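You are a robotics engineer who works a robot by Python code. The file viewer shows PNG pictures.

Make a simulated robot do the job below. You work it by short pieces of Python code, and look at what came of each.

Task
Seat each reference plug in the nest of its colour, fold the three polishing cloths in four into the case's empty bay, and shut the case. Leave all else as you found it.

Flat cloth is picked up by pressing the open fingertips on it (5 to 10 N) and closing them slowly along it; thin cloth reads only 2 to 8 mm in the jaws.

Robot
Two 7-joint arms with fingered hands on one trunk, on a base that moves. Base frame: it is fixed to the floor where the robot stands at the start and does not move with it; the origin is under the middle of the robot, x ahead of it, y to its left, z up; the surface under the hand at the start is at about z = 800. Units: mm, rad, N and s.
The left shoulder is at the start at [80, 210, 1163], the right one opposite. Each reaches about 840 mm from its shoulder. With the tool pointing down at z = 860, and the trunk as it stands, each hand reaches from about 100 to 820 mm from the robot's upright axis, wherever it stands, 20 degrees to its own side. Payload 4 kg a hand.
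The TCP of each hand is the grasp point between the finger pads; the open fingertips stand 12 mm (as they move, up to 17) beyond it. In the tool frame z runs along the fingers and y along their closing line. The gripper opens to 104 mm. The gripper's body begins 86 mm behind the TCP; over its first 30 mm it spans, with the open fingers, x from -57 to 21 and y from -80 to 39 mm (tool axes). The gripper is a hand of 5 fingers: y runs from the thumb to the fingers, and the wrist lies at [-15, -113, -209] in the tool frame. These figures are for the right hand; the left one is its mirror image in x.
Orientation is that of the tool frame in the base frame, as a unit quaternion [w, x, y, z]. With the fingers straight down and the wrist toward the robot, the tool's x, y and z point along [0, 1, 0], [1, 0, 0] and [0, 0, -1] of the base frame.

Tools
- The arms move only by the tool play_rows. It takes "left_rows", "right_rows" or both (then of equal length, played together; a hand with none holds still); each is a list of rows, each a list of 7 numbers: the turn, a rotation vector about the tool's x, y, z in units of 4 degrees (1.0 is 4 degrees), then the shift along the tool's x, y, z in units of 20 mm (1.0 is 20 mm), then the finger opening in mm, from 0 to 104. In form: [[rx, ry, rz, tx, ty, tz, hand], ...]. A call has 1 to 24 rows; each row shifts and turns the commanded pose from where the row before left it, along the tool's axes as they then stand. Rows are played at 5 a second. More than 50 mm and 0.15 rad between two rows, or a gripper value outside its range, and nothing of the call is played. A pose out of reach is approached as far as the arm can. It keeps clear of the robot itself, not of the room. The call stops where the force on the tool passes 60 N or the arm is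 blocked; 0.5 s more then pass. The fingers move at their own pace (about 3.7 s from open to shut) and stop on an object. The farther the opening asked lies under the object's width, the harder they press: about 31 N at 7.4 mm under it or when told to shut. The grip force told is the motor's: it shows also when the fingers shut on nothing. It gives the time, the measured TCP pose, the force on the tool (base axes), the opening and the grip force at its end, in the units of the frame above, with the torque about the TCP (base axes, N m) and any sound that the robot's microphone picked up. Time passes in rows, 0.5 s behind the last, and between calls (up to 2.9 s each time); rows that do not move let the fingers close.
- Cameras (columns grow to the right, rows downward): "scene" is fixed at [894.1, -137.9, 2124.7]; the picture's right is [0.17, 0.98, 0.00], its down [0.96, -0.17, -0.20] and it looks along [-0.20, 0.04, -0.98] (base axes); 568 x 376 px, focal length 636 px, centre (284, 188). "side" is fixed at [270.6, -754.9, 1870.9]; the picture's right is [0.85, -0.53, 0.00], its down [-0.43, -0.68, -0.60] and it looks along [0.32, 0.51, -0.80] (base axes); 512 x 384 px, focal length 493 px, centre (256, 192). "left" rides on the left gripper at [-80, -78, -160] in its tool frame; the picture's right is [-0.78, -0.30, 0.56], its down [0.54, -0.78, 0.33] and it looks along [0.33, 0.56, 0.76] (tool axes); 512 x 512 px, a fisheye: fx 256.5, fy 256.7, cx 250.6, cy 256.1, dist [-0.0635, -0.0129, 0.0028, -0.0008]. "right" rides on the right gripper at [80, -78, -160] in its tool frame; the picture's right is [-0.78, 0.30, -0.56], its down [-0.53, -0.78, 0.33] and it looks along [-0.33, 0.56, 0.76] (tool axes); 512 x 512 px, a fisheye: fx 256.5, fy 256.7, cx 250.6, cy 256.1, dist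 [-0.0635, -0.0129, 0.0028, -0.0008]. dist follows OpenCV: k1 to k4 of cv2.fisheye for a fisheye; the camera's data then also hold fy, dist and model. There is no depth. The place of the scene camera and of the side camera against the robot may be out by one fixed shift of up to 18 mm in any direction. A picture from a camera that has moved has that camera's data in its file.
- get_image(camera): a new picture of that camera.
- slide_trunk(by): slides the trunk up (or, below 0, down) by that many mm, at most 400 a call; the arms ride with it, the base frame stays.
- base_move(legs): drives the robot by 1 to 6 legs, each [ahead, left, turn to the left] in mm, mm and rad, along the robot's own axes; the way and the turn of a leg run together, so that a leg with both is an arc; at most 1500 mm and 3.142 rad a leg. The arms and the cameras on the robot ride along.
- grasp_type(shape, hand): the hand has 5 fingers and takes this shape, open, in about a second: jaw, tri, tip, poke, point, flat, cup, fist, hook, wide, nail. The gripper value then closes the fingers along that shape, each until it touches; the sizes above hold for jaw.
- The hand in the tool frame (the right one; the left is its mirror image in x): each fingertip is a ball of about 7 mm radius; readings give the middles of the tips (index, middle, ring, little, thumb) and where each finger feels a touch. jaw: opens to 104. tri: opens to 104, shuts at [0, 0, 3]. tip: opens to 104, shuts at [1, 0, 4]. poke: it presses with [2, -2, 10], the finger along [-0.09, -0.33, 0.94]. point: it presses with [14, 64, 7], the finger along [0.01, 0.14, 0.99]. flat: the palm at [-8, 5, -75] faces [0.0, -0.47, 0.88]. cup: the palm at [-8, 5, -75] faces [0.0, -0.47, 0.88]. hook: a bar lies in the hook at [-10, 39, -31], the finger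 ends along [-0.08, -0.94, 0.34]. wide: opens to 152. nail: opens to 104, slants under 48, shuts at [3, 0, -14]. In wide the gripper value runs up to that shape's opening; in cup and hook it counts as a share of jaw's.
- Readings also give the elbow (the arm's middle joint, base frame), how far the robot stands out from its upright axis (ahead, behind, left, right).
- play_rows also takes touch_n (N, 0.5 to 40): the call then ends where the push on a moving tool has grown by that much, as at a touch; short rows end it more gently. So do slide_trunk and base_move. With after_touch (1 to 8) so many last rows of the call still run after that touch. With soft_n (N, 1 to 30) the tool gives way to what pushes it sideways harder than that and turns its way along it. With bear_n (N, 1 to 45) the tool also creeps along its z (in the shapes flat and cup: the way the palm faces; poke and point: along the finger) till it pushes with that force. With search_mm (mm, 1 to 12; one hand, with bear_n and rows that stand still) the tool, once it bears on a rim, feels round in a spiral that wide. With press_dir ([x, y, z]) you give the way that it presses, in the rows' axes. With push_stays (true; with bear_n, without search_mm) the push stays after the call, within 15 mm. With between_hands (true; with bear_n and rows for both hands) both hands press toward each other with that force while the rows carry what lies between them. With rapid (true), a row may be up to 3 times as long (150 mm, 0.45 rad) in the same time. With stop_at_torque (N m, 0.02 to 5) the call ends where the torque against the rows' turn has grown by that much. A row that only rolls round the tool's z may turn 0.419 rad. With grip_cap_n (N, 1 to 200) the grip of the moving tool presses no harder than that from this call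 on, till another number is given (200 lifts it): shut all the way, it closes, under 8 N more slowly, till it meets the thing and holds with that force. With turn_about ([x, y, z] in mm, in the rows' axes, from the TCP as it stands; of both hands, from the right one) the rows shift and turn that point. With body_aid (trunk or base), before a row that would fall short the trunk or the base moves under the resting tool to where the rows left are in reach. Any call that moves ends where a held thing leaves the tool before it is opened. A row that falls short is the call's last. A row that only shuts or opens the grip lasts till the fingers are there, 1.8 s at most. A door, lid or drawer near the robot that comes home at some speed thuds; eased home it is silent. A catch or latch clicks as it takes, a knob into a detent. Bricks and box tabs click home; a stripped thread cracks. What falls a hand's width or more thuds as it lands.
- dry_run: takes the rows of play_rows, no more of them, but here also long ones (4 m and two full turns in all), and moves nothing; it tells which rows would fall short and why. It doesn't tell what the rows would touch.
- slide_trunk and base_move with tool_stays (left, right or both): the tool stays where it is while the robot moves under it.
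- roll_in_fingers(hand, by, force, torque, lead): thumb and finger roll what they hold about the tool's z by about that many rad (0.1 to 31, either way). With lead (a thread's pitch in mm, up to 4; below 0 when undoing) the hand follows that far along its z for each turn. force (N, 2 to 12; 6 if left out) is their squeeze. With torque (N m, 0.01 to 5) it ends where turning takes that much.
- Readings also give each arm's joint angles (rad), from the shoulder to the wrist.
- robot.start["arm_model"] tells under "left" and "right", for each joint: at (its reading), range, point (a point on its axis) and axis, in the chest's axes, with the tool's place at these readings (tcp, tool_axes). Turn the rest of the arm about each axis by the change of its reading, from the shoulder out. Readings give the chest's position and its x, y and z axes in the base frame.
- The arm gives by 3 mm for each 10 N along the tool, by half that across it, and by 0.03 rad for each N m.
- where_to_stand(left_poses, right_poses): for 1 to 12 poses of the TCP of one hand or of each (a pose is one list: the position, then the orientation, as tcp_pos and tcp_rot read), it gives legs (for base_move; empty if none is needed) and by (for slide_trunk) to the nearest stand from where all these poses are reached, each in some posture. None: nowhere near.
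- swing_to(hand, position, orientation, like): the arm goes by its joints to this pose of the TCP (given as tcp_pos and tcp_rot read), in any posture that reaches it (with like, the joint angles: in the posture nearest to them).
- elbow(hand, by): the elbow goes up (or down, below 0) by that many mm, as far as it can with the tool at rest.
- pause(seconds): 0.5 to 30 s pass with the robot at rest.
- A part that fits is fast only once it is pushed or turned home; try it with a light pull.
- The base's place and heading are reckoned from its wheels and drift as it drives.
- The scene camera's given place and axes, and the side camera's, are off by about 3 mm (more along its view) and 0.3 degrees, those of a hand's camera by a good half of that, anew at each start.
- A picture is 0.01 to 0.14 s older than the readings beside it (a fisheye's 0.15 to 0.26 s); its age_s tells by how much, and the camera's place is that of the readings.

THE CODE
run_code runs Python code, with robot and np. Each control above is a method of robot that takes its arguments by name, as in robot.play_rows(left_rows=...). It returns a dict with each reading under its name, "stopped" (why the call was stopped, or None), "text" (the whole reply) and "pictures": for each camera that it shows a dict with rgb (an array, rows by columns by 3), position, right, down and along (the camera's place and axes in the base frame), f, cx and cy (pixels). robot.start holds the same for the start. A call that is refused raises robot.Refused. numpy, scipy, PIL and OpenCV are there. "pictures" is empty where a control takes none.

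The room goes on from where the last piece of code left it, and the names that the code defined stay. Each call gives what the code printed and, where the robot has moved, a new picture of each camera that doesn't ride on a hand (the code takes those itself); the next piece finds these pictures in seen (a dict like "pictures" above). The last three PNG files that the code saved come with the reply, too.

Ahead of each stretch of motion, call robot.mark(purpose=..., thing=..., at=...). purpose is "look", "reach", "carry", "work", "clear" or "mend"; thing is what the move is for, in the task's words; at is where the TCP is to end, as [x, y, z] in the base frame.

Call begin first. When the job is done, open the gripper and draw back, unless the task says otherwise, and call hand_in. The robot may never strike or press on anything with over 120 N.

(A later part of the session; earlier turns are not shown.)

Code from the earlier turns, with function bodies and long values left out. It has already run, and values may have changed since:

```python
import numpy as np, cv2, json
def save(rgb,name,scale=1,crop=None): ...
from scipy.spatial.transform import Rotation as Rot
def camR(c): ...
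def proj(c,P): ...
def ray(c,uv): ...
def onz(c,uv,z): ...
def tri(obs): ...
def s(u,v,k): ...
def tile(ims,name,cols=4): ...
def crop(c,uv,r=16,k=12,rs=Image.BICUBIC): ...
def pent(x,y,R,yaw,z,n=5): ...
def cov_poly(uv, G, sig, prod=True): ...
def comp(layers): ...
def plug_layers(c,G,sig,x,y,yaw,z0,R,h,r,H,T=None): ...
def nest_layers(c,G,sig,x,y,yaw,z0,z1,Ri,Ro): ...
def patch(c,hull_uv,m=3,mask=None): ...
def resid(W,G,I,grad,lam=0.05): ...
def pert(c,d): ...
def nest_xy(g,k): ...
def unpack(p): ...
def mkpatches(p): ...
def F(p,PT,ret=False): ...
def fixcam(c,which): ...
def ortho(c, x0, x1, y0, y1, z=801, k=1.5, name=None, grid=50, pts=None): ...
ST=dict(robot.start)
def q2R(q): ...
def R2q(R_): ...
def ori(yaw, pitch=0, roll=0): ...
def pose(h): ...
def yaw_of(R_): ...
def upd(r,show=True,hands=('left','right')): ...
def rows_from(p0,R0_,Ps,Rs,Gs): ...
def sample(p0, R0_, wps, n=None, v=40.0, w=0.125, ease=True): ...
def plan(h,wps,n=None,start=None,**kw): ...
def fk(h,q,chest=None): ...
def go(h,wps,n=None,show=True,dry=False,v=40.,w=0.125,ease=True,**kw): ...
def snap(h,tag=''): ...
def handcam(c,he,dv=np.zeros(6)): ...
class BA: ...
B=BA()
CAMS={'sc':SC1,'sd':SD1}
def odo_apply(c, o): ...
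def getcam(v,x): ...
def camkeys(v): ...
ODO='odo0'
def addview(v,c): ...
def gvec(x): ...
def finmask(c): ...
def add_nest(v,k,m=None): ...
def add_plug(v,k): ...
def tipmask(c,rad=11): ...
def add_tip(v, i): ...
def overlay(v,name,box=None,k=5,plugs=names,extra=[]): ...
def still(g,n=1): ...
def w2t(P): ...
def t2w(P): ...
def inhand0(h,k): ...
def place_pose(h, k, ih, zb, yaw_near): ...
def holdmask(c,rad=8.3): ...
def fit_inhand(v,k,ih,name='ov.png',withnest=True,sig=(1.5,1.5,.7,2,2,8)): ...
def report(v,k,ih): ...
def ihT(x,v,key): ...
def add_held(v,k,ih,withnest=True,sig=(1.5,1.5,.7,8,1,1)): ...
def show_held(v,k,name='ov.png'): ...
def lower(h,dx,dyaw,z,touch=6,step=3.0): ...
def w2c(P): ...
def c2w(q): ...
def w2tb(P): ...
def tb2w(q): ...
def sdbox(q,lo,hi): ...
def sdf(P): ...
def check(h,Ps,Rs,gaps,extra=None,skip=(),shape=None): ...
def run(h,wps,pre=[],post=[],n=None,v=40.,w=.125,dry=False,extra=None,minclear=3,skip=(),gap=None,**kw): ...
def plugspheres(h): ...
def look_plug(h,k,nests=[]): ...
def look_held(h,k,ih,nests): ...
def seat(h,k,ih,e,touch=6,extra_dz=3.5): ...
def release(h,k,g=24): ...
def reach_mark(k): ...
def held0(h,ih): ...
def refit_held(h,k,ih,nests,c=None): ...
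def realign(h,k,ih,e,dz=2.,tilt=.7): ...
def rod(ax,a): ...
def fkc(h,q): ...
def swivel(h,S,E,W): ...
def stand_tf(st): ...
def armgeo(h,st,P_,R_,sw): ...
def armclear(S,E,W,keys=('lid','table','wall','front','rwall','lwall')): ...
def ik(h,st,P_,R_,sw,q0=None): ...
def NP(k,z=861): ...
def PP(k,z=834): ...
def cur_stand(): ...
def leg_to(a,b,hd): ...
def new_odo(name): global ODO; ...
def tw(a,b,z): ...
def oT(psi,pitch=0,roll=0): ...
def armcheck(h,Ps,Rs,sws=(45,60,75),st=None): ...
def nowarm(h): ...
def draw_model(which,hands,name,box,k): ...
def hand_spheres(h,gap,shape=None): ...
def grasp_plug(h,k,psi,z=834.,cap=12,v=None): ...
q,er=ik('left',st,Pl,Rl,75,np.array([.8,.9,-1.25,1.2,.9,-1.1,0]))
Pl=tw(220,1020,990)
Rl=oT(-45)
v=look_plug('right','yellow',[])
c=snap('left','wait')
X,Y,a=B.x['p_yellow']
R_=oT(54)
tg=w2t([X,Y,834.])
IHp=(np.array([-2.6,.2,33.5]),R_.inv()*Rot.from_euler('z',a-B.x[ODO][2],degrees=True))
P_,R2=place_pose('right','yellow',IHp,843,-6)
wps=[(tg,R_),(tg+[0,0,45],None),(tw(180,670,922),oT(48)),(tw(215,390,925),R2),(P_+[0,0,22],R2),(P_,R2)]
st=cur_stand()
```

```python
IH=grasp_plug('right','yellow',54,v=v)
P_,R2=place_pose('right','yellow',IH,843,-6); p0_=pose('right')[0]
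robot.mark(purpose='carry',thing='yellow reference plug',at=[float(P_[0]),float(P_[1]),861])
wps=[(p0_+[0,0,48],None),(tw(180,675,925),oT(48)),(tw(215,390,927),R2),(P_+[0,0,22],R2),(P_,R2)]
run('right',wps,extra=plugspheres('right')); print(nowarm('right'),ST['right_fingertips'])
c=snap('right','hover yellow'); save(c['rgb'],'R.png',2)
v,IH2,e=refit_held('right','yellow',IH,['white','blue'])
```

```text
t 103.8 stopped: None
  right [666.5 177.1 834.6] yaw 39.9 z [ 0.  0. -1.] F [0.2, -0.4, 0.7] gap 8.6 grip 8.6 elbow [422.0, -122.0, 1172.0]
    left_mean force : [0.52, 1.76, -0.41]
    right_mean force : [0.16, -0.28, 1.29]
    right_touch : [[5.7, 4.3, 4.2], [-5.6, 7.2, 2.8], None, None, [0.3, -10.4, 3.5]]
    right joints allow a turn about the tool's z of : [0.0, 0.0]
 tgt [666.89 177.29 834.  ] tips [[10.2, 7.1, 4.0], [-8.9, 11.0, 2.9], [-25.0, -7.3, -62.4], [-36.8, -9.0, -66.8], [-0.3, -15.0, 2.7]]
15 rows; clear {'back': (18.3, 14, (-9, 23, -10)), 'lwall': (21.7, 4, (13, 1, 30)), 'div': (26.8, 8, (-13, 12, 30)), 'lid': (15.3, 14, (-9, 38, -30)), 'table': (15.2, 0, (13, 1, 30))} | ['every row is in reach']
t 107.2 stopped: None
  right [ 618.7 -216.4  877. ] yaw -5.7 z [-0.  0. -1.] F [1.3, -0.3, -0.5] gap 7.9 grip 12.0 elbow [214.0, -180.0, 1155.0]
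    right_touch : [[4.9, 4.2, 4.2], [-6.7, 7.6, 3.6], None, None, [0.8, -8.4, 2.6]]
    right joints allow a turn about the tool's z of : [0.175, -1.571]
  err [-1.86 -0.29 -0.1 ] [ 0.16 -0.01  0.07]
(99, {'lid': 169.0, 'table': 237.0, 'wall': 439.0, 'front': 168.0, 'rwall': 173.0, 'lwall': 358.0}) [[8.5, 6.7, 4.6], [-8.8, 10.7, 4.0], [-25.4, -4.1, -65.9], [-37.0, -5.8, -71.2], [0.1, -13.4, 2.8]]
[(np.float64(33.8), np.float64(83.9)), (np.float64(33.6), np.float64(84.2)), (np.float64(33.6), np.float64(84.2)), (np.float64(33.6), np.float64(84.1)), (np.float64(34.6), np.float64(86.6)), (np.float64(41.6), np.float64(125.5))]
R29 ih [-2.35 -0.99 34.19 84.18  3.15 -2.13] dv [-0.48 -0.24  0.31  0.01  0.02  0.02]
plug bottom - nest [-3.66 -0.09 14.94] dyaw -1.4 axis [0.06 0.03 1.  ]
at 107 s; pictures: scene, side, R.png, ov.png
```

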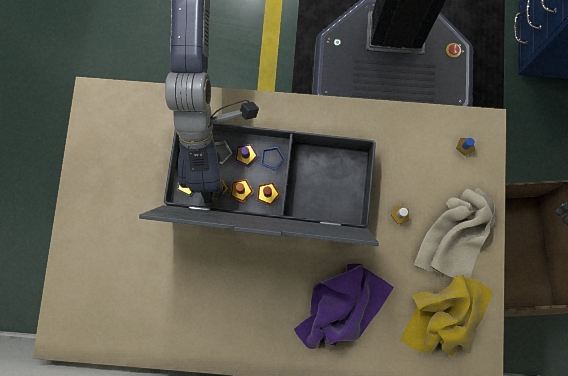

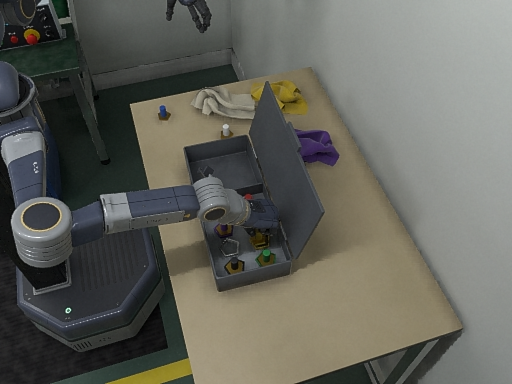

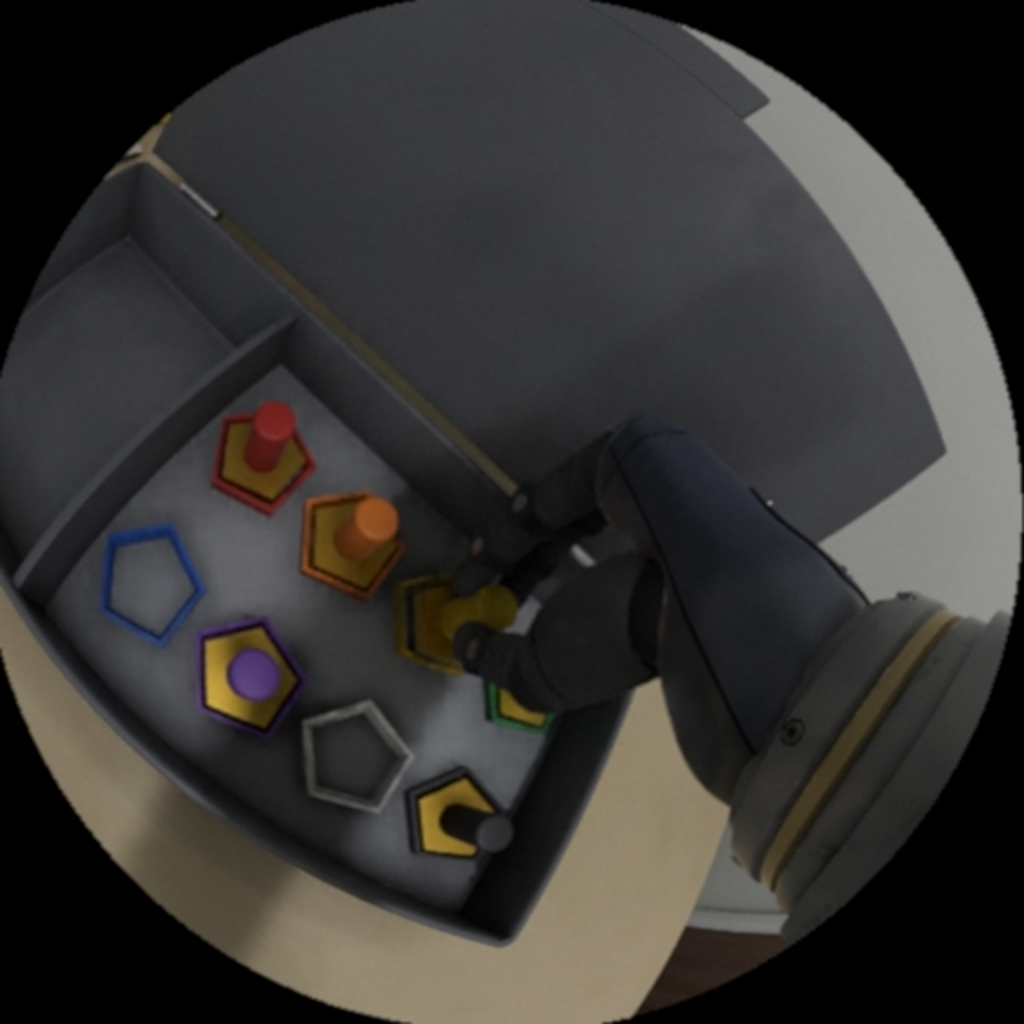

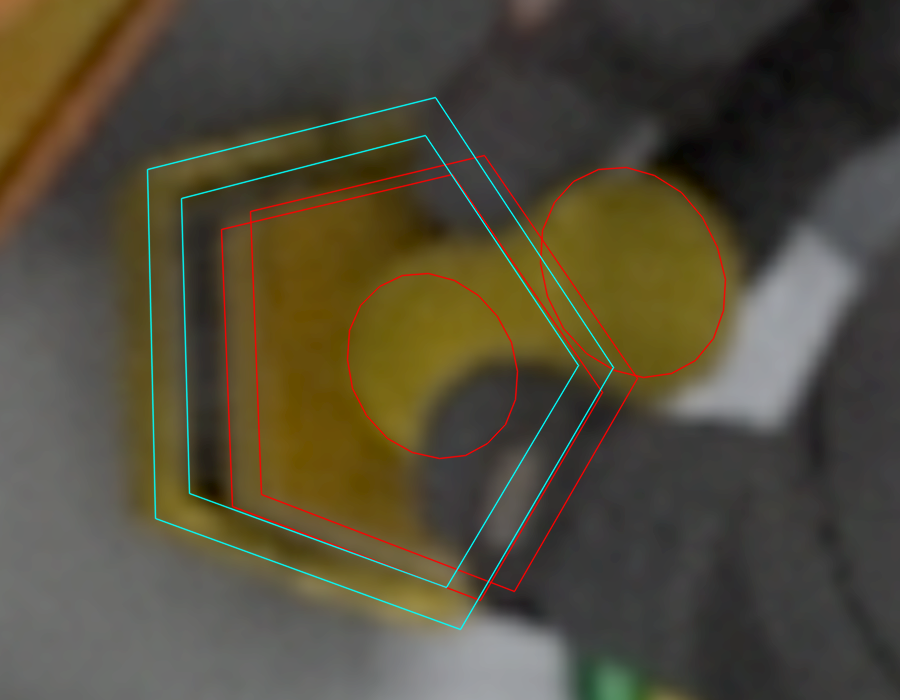

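```python
e=(e[0]+[0.7,0,0],e[1]); seat('right','yellow',IH2,e)
```

```text
clear {'back': (9.9, 5, (-9, 38, -30)), 'lid': (9.1, 5, (-9, 38, -30))} open {'back': (4.1, 0, (-9, 30, -10)), 'lid': (3.3, 0, (-9, 45, -30))}
t 109.2 stopped: stopped in row 6 (right hand): the force on the tool changed by as much as was asked; the commanded pose now lies on the row's line, as far along as the tool got
  right [ 622.  -216.7  862.7] yaw -4.5 z [-0. -0. -1.] F [1.0, -0.4, 0.3] gap 7.9 grip 11.8 elbow [218.0, -180.0, 1143.0]
    right_touch : [[5.2, 3.9, 4.3], [-5.9, 6.8, 2.6], None, None, [0.6, -9.2, 2.5]]
    right joints allow a turn about the tool's z of : [0.175, -1.571]
    stopped in row 6 (right hand) : the force on the tool changed by as much as was asked; the commanded pose now lies on the row's line, as far along as the tool got
expected seat z 862.1, got 862.7 xy err [ 0.4  -0.44]
at 109 s; pictures: scene, side, seat.png
```

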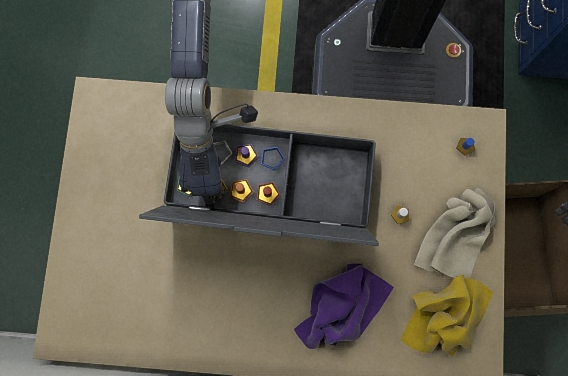

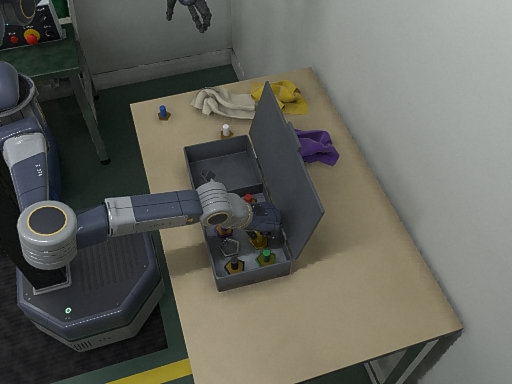

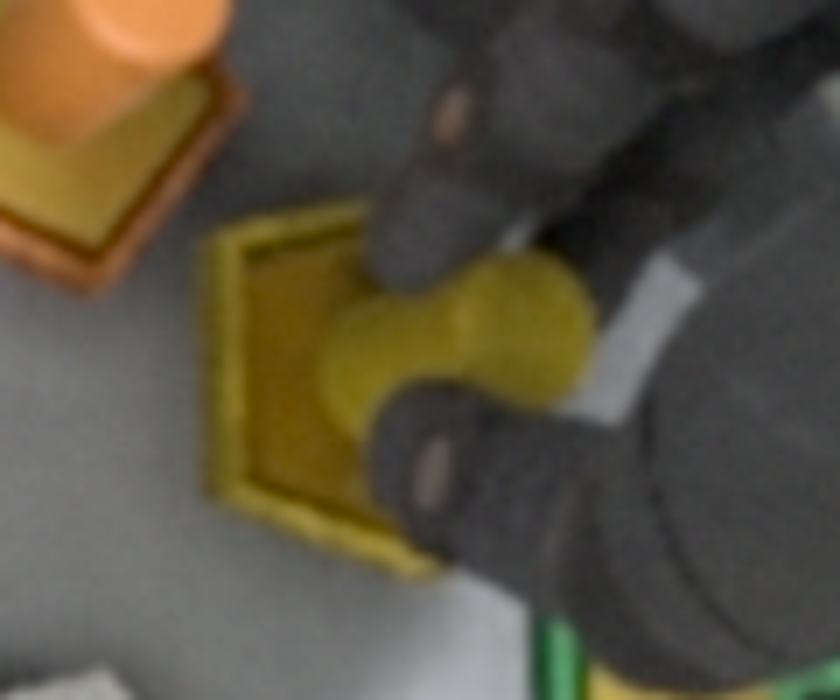

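```python
release('right','yellow',22)
p0_=pose('right')[0]; X,Y=reach_mark('white')
wps=[(p0_+[0,0,30],None,22),(tw(212,390,912),oT(16),40),(tw(215,640,912),oT(46),40),(tw(243,705,888),oT(55),40),(np.array([X,Y,868])+oT(56).apply([1,0,0]),oT(56),40)]
run('right',wps); print(nowarm('right'))
c=snap('right','pre white'); save(c['rgb'],'R.png',2.5)
v=look_plug('right','white',[])
```

```text
t 110.8 stopped: None
  right [ 622. -216.  862.] yaw -4.5 z [-0. -0. -1.] F [1.3, -0.9, 1.1] gap 20.9 grip 0.0 elbow [218.0, -180.0, 1143.0]
    left_mean force : [-0.53, 0.99, -0.86]
    right_mean force : [1.18, -0.83, 1.18]
    right joints allow a turn about the tool's z of : [0.175, -1.571]
14 rows; clear {'back': (13.5, 0, (-9, 28, -10)), 'lwall': (26.3, 10, (0, -27, 3)), 'lid': (9.1, 0, (-9, 43, -30))} | ['every row is in reach']
t 114.0 stopped: None
  right [736.6 153.6 868.5] yaw 42.0 z [ 0. -0. -1.] F [-0.4, 0.5, 1.6] gap 38.5 grip 0.2 elbow [429.0, -116.0, 1135.0]
    right joints allow a turn about the tool's z of : [3.142, -1.745]
  err [-0.7   0.88  0.5 ] [-0.05 -0.1  -0.13]
(95, {'lid': 99.0, 'table': 228.0, 'wall': 356.0, 'front': 173.0, 'rwall': 249.0, 'lwall': 160.0})
R31 plug white [740.53 139.89  41.97] was [740.47 139.23  42.32] dv [-0.24 -1.08 -0.05 -0.06  0.02 -0.04] ps [800.7   20.67   6.02   8.24  38.26]
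at 114 s; pictures: scene, side, R.png
```

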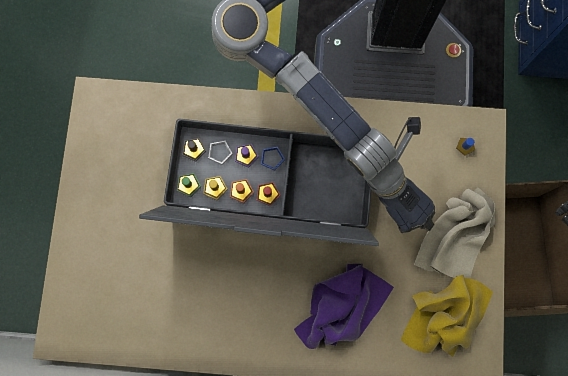

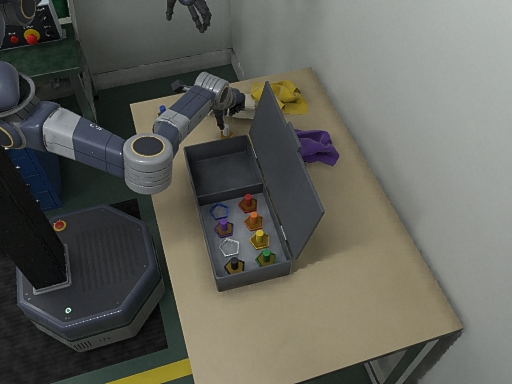

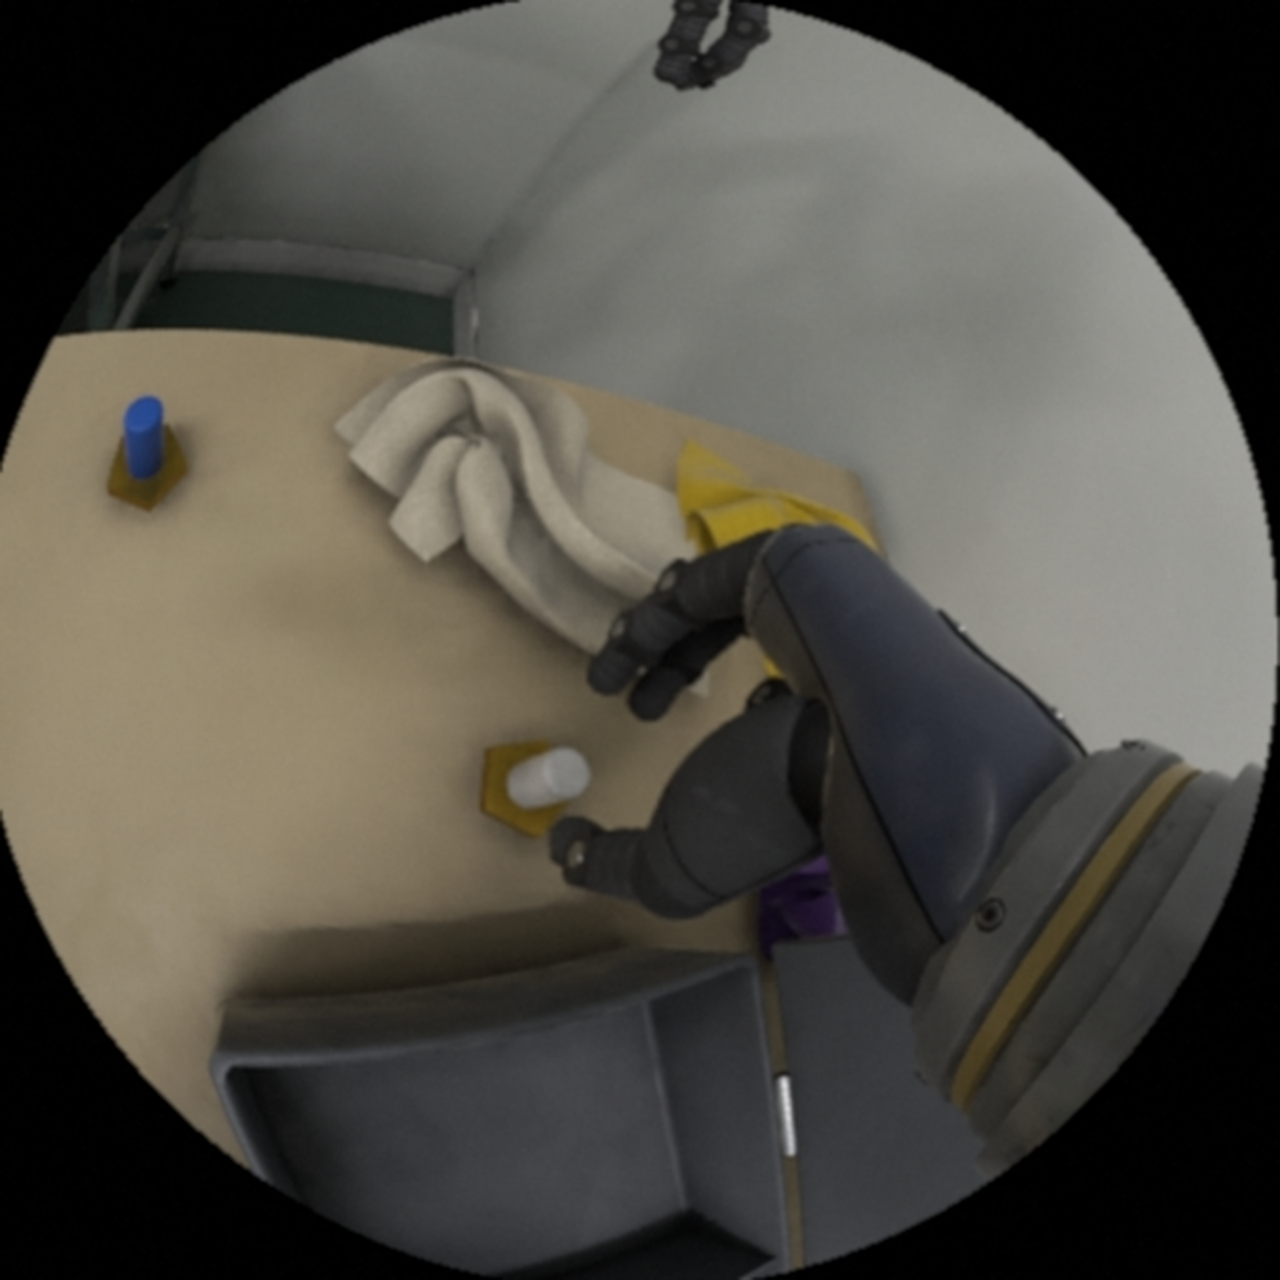

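```python
IH=grasp_plug('right','white',56,v=v)
P_,R2=place_pose('right','white',IH,843,0); p0_=pose('right')[0]; print(P_,yaw_of(R2))
robot.mark(purpose='carry',thing='white reference plug',at=[float(P_[0]),float(P_[1]),861])
wps=[(p0_+[0,0,48],None),(tw(220,672,925),oT(50)),(tw(160,395,927),R2),(P_+[0,0,22],R2),(P_,R2)]
run('right',wps,extra=plugspheres('right')); print(nowarm('right'),ST['right_fingertips'])
c=snap('right','hover white'); save(c['rgb'],'R.png',2)
v,IH2,e=refit_held('right','white',IH,['blue'])
```

```text
t 117.1 stopped: None
  right [737.7 154.6 834.3] yaw 42.0 z [ 0. -0. -1.] F [-0.2, 0.3, 1.0] gap 9.0 grip 12.0 elbow [432.0, -111.1, 1119.0]
    left_mean force : [0.32, 0.59, -0.28]
    right_mean force : [-0.22, 0.28, 0.98]
    right_touch : [[5.8, 5.6, 4.0], [-7.1, 8.0, 3.9], None, None, [-1.1, -7.5, 3.4]]
    right joints allow a turn about the tool's z of : [0.0, -1.571]
 tgt [737.63 155.1  834.  ] tips [[9.3, 7.8, 4.1], [-8.6, 12.0, 4.4], [-24.5, -7.0, -60.9], [-37.3, -6.8, -66.7], [0.0, -13.4, 2.4]]
[ 547.65 -194.02  876.8 ] 1.1827628743493557
15 rows; clear {'front': (18.0, 14, (0, -25, -12)), 'lwall': (21.7, 4, (13, 1, 30)), 'div': (26.9, 8, (-13, -10, 30)), 'table': (15.0, 0, (8, -10, 30))} | ['every row is in reach']
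t 120.9 stopped: None
  right [ 546.4 -193.7  876.5] yaw 1.0 z [-0. -0. -1.] F [0.5, 0.8, 0.5] gap 10.1 grip 11.9 elbow [143.0, -164.0, 1150.0]
    right_touch : [[4.6, 5.5, 4.3], [-6.1, 8.7, 3.3], None, None, [-1.3, -7.1, 2.7]]
    right joints allow a turn about the tool's z of : [0.175, -2.618]
  err [-1.25  0.32 -0.3 ] [0.29 0.03 0.21]
(97, {'lid': 237.0, 'table': 237.0, 'wall': 510.0, 'front': 174.0, 'rwall': 178.0, 'lwall': 371.0}) [[7.6, 9.5, 3.5], [-9.7, 11.9, 2.8], [-24.5, -3.8, -66.1], [-35.5, -6.2, -70.3], [0.6, -14.6, 2.4]]
[(np.float64(41.3), np.float64(90.6)), (np.float64(41.1), np.float64(90.8)), (np.float64(41.2), np.float64(90.8)), (np.float64(41.1), np.float64(91.0)), (np.float64(41.2), np.float64(91.0)), (np.float64(40.5), np.float64(94.4))]
R32 ih [-2.28  0.46 33.81 94.35  2.81 -1.46] dv [-0.6  -0.03 -0.08 -0.    0.05  0.01]
plug bottom - nest [-1.94  0.64 14.46] dyaw -5.0 axis [0.05 0.03 1.  ]
at 121 s; pictures: scene, side, R.png, ov.png
```

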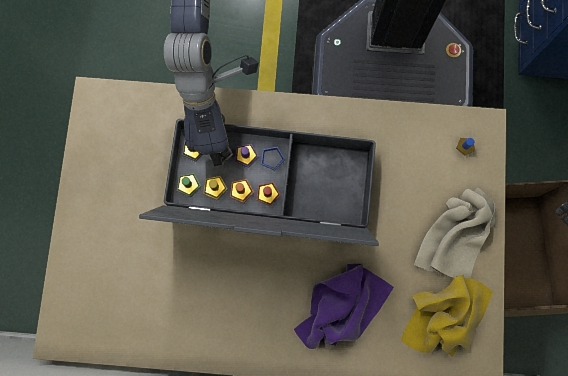

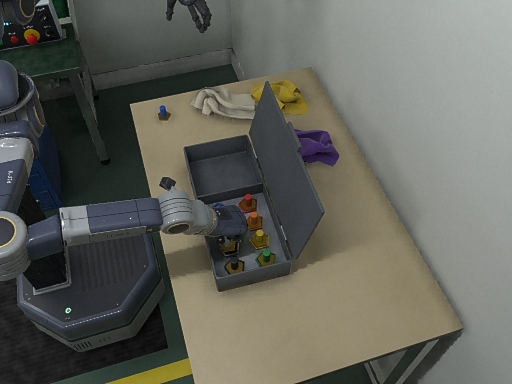

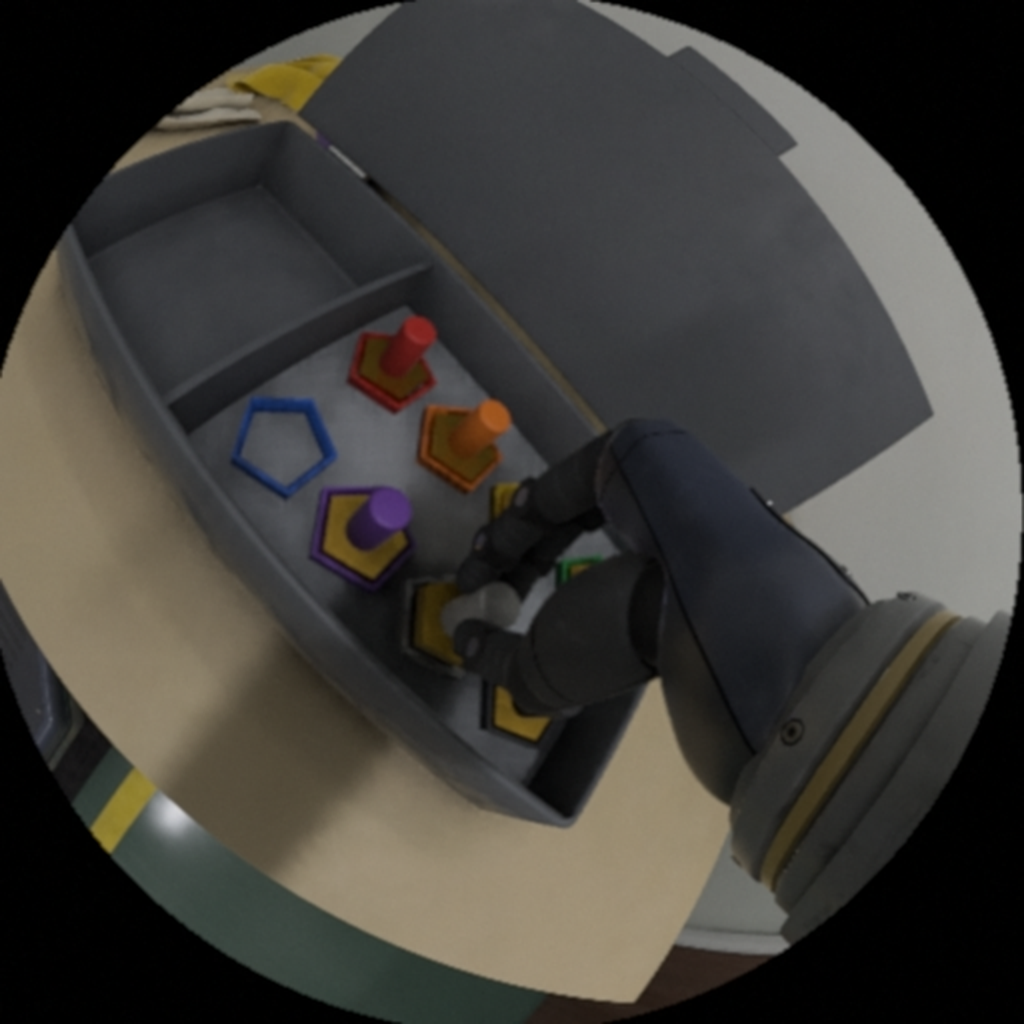

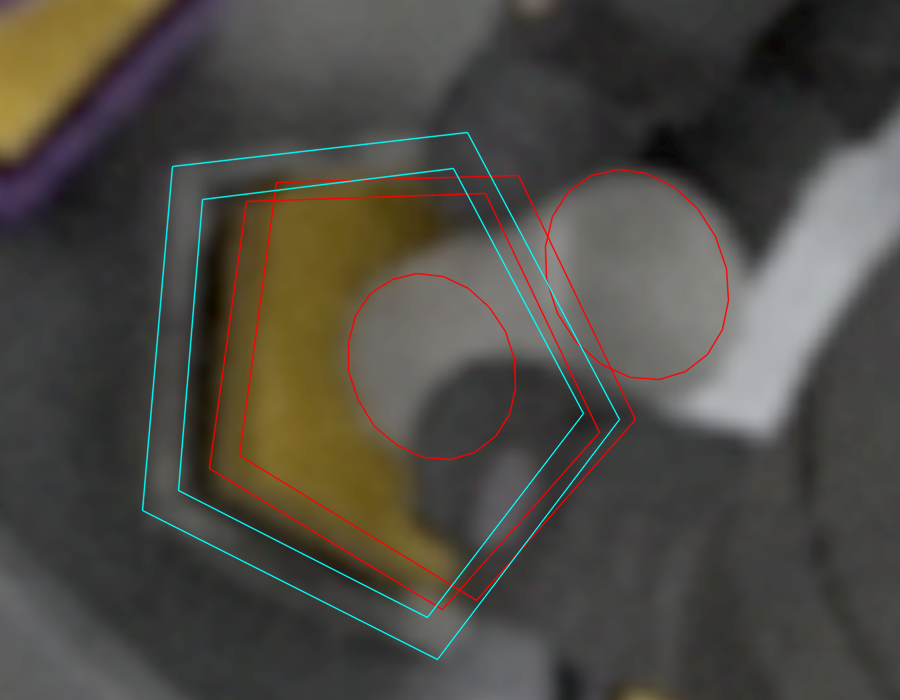

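```python
B.x['ih_'+v][3]=90.5; B.solve(free=['ih_'+v],it=10); IH2=ihT(B.x,v,'ih_'+v); print(B.x['ih_'+v]); e=report(v,'white',IH2); show_held(v,'white')
e=(e[0]+[0.5,0,0],e[1]); seat('right','white',IH2,e)
```

```text
[-2.39  0.35 33.79 91.06  3.19 -1.8 ]
plug bottom - nest [-2.06  0.53 14.48] dyaw -1.7 axis [0.06 0.03 1.  ]
clear {'front': (7.6, 5, (0, -39, -30))} open {'front': (4.8, 0, (0, -32, -12))}
t 122.9 stopped: stopped in row 6 (right hand): the force on the tool changed by as much as was asked; the commanded pose now lies on the row's line, as far along as the tool got
  right [ 548.1 -194.5  861.9] yaw 2.8 z [-0. -0. -1.] F [-0.1, -1.3, 2.2] gap 9.4 grip 11.6 elbow [147.0, -165.0, 1137.0]
    right_touch : [[5.3, 5.2, 3.8], [-6.3, 8.3, 2.6], None, None, [-0.7, -8.0, 2.7]]
    right joints allow a turn about the tool's z of : [0.175, -2.618]
    stopped in row 6 (right hand) : the force on the tool changed by as much as was asked; the commanded pose now lies on the row's line, as far along as the tool got
expected seat z 861.7, got 861.9 xy err [ 0.21 -0.28]
at 123 s; pictures: scene, side, ov.png, seat.png
```

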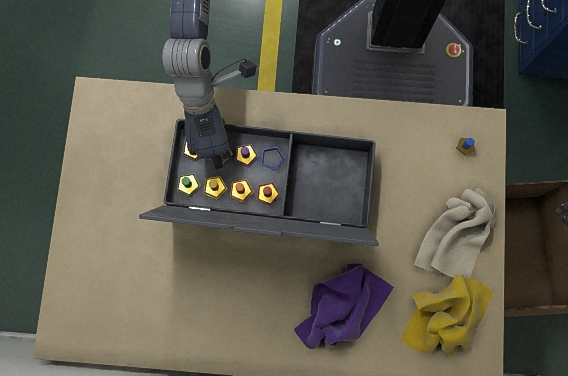

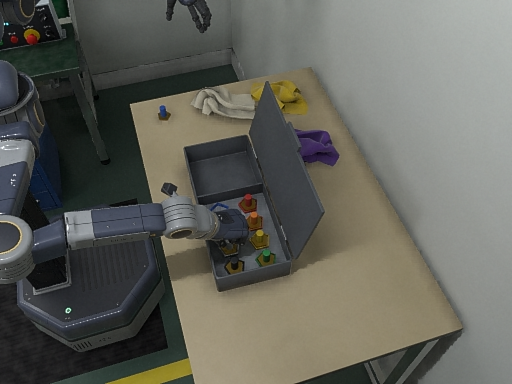

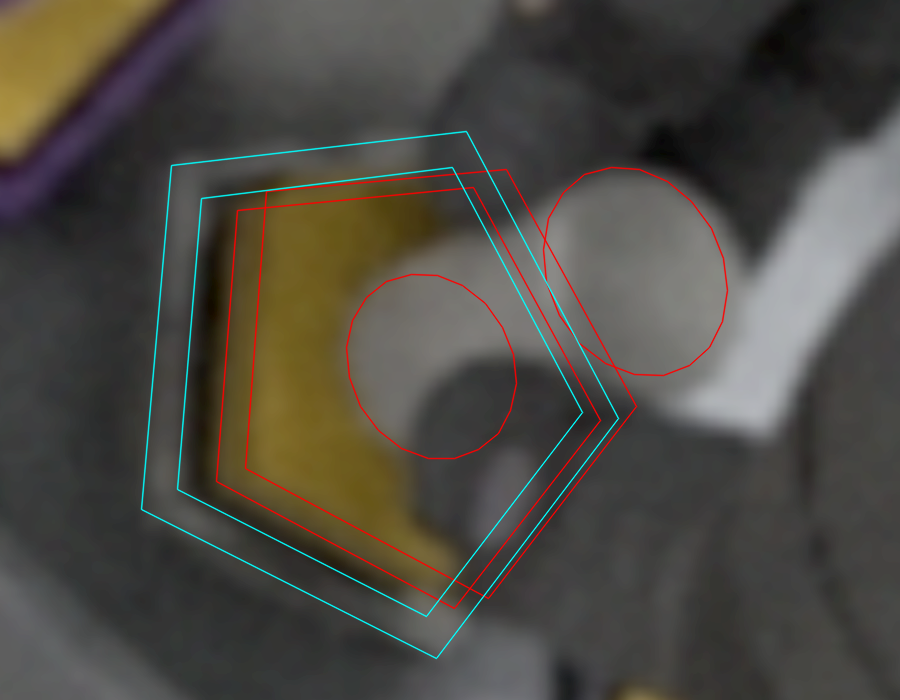

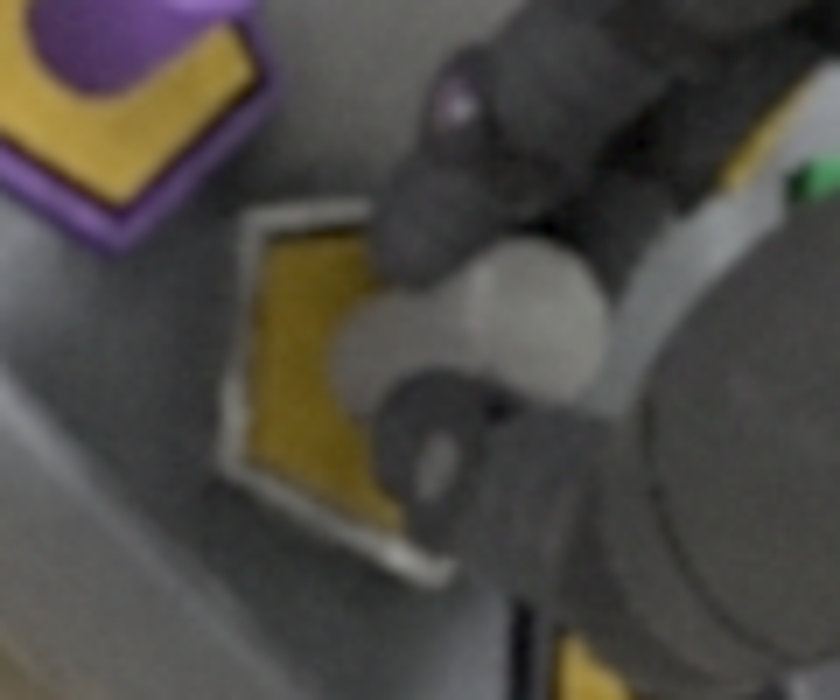

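```python
release('right','white',22)
p0_=pose('right')[0]; X,Y=reach_mark('blue')
wps=[(p0_+[0,0,30],None,22),(tw(150,395,912),oT(22),40),(tw(120,680,910),oT(46),40),(tw(95,830,890),oT(57),40),(np.array([X,Y,868])+oT(58).apply([1,0,0]),oT(58),40)]
run('right',wps); print(nowarm('right'))
c=snap('right','pre blue'); save(c['rgb'],'R.png',2.5)
v=look_plug('right','blue',[])
```

```text
t 124.5 stopped: None
  right [ 548.2 -193.7  861.3] yaw 2.9 z [-0. -0. -1.] F [-0.1, -0.3, 1.4] gap 22.3 grip 0.0 elbow [147.0, -165.0, 1136.0]
    left_mean force : [-0.56, 1.84, -0.84]
    right_mean force : [-0.15, -0.57, 1.85]
    right joints allow a turn about the tool's z of : [0.175, -2.618]
17 rows; clear {'front': (15.0, 0, (0, -30, -12)), 'lwall': (29.9, 9, (-9, 27, 4))} | ['every row is in reach']
t 128.8 stopped: None
  right [618.5 321.3 868.9] yaw 43.5 z [ 0.  0. -1.] F [0.7, -0.1, 2.0] gap 38.5 grip 0.1 elbow [484.0, -57.0, 1130.0]
    right joints allow a turn about the tool's z of : [2.443, -3.142]
  err [2.22 0.08 0.9 ] [0.   0.   0.39]
(92, {'lid': 233.0, 'table': 229.0, 'wall': 487.0, 'front': 190.0, 'rwall': 275.0, 'lwall': 190.0})
R34 plug blue [620.03 308.28  55.74] was [620.31 308.11  55.15] dv [ 0.23 -0.2   0.06 -0.01 -0.01 -0.01] ps [800.64  20.68   6.14   8.26  38.28]
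at 129 s; pictures: scene, side, R.png
```

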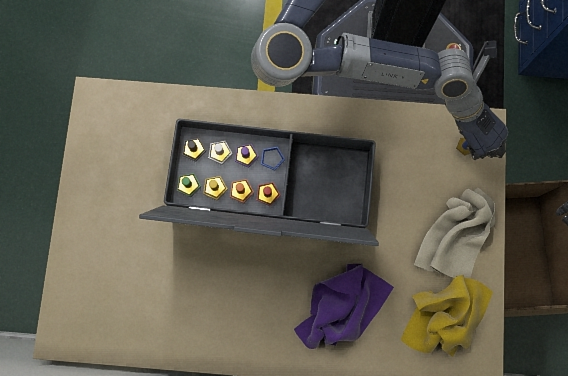

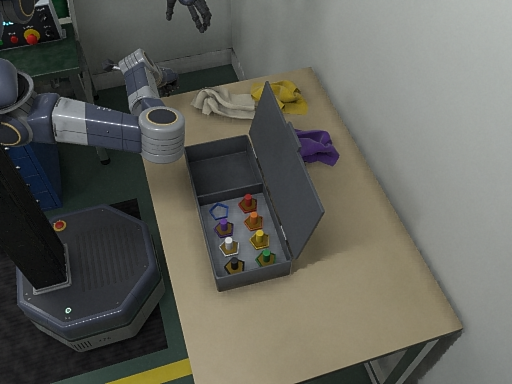

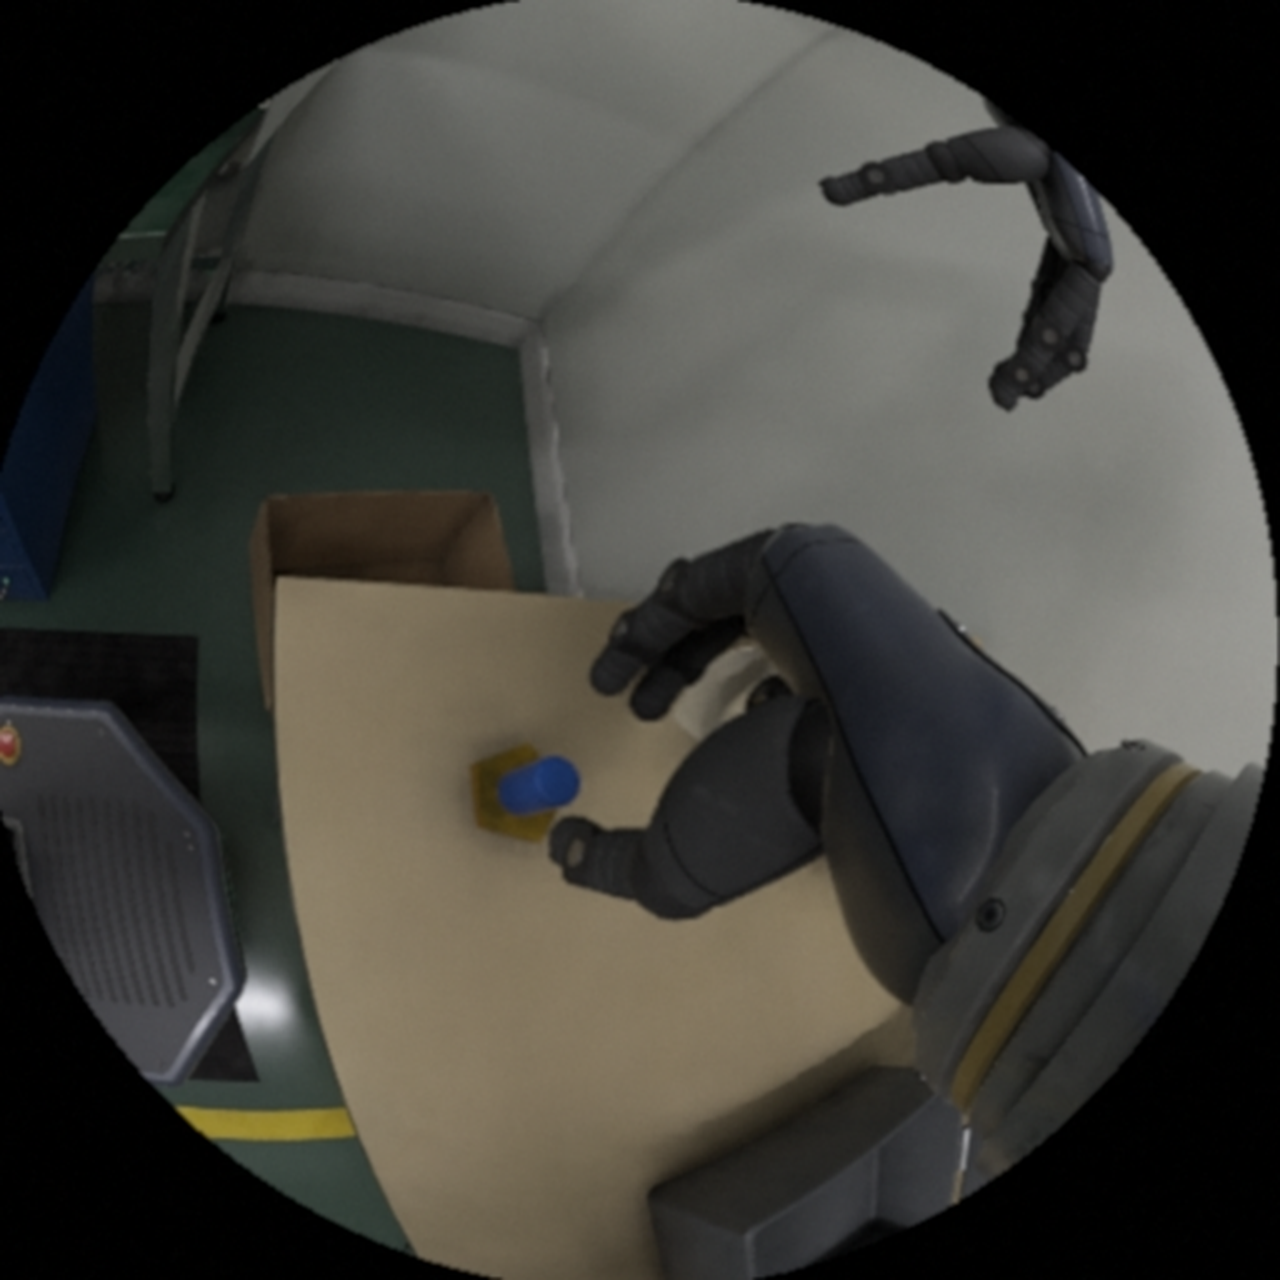

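```python
IH=grasp_plug('right','blue',58,v=v)
P_,R2=place_pose('right','blue',IH,844,-10); p0_=pose('right')[0]; print(P_,yaw_of(R2))
robot.mark(purpose='carry',thing='blue reference plug',at=[float(P_[0]),float(P_[1]),861])
wps=[(p0_+[0,-3,40],None),(tw(115,740,922),oT(42)),(tw(152,490,927),R2),(P_+[0,0,25],R2),(P_,R2)]
run('right',wps,extra=plugspheres('right')); print(nowarm('right'),ST['right_fingertips'])
c=snap('right','hover blue'); save(c['rgb'],'R.png',2)
M=holdmask(c).astype(np.uint8); p_,R_=c['tcp']; cc=handcam(c,B.x['he_right'])
hull=cv2.convexHull(np.round(proj(cc,R_.apply(IH[1].apply(np.vstack([pent(0,0,24,0,0),pent(0,0,24,0,6),pent(0,0,13,0,40,12)]))+IH[0])+p_)).astype(np.int32)); cv2.fillPoly(M,[hull],0); M[:,232:]=0; c['mask']=M>0
v,IH2,e=refit_held('right','blue',IH,['blue'])
B.solve(free=['ih_'+v],it=10); IH2=ihT(B.x,v,'ih_'+v); print(B.x['ih_'+v]); e=report(v,'blue',IH2); show_held(v,'blue')
```

```text
t 132.2 stopped: None
  right [615.5 321.4 833.8] yaw 44.0 z [ 0.  0. -1.] F [0.0, -0.4, 1.2] gap 10.4 grip 8.3 elbow [483.0, -55.0, 1109.0]
    left_mean force : [0.69, 1.97, 0.67]
    right_mean force : [0.03, -0.47, 1.18]
    right_touch : [[4.5, 8.8, 4.2], [-5.6, 9.6, 3.6], None, None, [0.3, -6.8, 2.6]]
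    right joints allow a turn about the tool's z of : [2.618, -0.349]
 tgt [615.6  321.83 834.  ] tips [[8.7, 12.2, 4.6], [-9.2, 14.5, 4.4], [-24.5, -7.0, -62.6], [-36.3, -7.3, -67.6], [0.4, -12.3, 2.8]]
[579.48 -88.73 877.3 ] -10.582199484701599
15 rows; clear {'front': (18.2, 14, (0, -25, -12)), 'lwall': (21.0, 6, (-13, -10, 30)), 'div': (9.5, 13, (13, 1, 30)), 'table': (14.5, 0, (13, 1, 30))} | ['every row is in reach']
t 135.7 stopped: None
  right [579.5 -89.3 876.6] yaw -10.7 z [-0. -0. -1.] F [-0.1, 0.1, 0.5] gap 11.2 grip 12.1 elbow [188.0, -177.0, 1156.0]
    right_touch : [[4.7, 9.4, 3.9], [-6.2, 10.0, 4.1], None, None, [0.3, -6.3, 2.8]]
    right joints allow a turn about the tool's z of : [2.443, -0.175]
  err [ 0.02 -0.57 -0.7 ] [-0.01 -0.16  0.13]
(98, {'lid': 243.0, 'table': 236.0, 'wall': 511.0, 'front': 176.0, 'rwall': 233.0, 'lwall': 268.0}) [[7.6, 12.2, 4.2], [-9.2, 14.5, 4.4], [-25.0, -5.1, -66.9], [-36.9, -5.1, -70.9], [1.1, -10.1, 2.5]]
[(np.float64(59.7), np.float64(52.4)), (np.float64(60.6), np.float64(52.5)), (np.float64(60.7), np.float64(72.2)), (np.float64(57.0), np.float64(100.5)), (np.float64(58.6), np.float64(115.9)), (np.float64(58.1), np.float64(118.6))]
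R35 ih [ -2.68   0.54  33.05 100.52   5.48  -2.18] dv [-0.02 -0.37  0.12 -0.03 -0.   -0.01]
plug bottom - nest [ 0.29 -1.29 15.55] dyaw -22.9 axis [0.1  0.02 0.99]
[ -2.32   0.96  32.97 117.92   4.87  -1.91]
plug bottom - nest [ 0.77 -1.01 15.63] dyaw 31.7 axis [0.09 0.02 1.  ]
at 136 s; pictures: scene, side, R.png, ov.png
```

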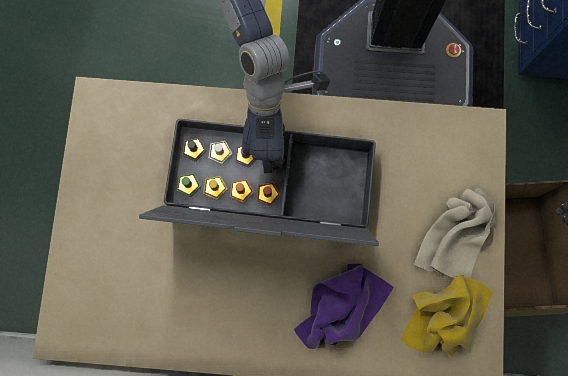

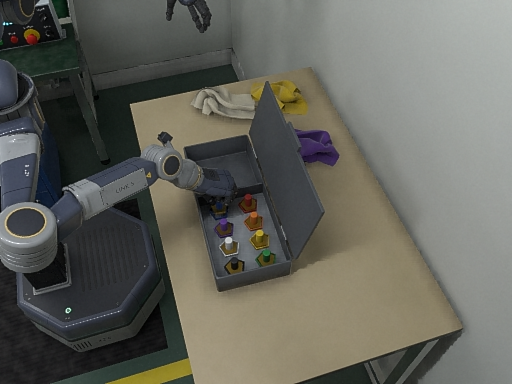

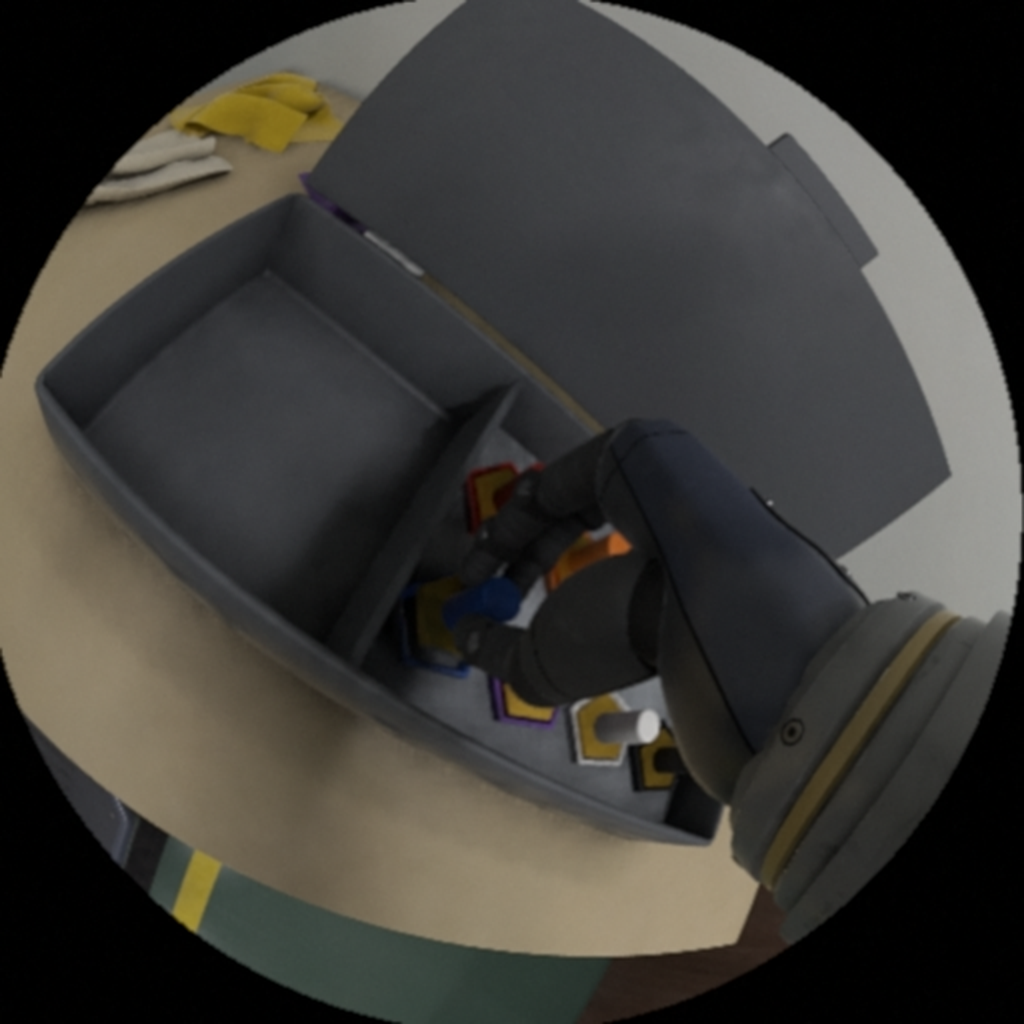

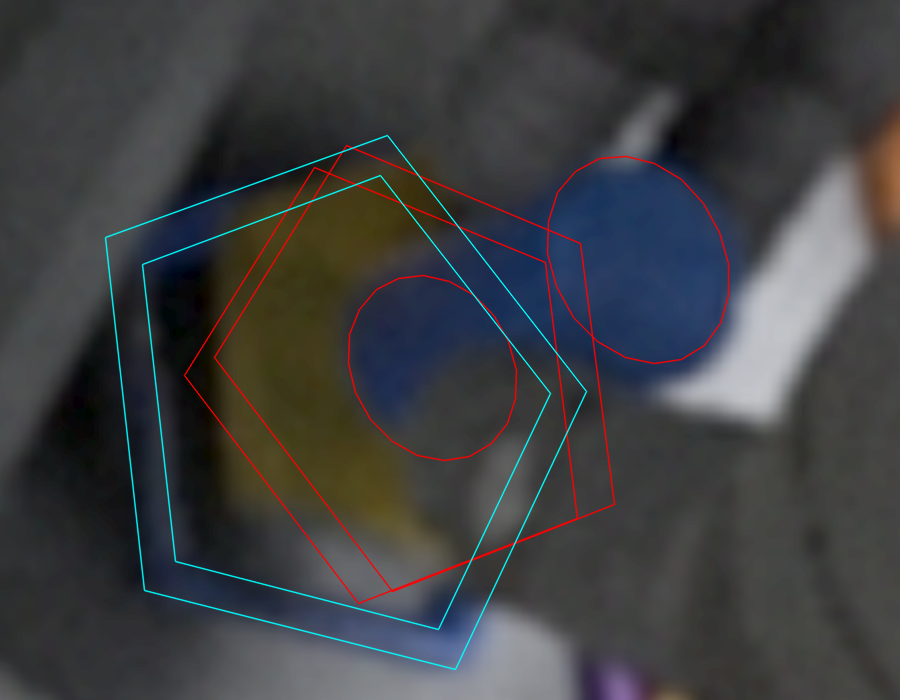

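```python
c0=CAMS[v]; rgb0=c0['rgb']; f_=cv2.GaussianBlur(rgb0.astype(np.float32),(0,0),.5)
c0['rgb']=np.clip(128+ (f_-f_.mean(2,keepdims=True))/(f_.mean(2,keepdims=True)+12)*150,0,255).astype(np.uint8)
key='ih_'+v; mu=B.prior[key][0]; B.prior[key]=(mu,np.array([2,2,.7,30,1,1.]))
B.x[key][:]=mu; B.solve(free=[key],it=12); c0['rgb']=rgb0
IH2=ihT(B.x,v,key); print(mu,B.x[key]); e=report(v,'blue',IH2); show_held(v,'blue')
```

```text
[-2.6   0.2  33.3  77.87  0.    0.  ] [-1.31  2.8  33.53 84.72  0.76 -1.18]
plug bottom - nest [ 2.77 -0.37 15.07] dyaw -7.0 axis [0.02 0.02 1.  ]
at 136 s; pictures: ov.png
```

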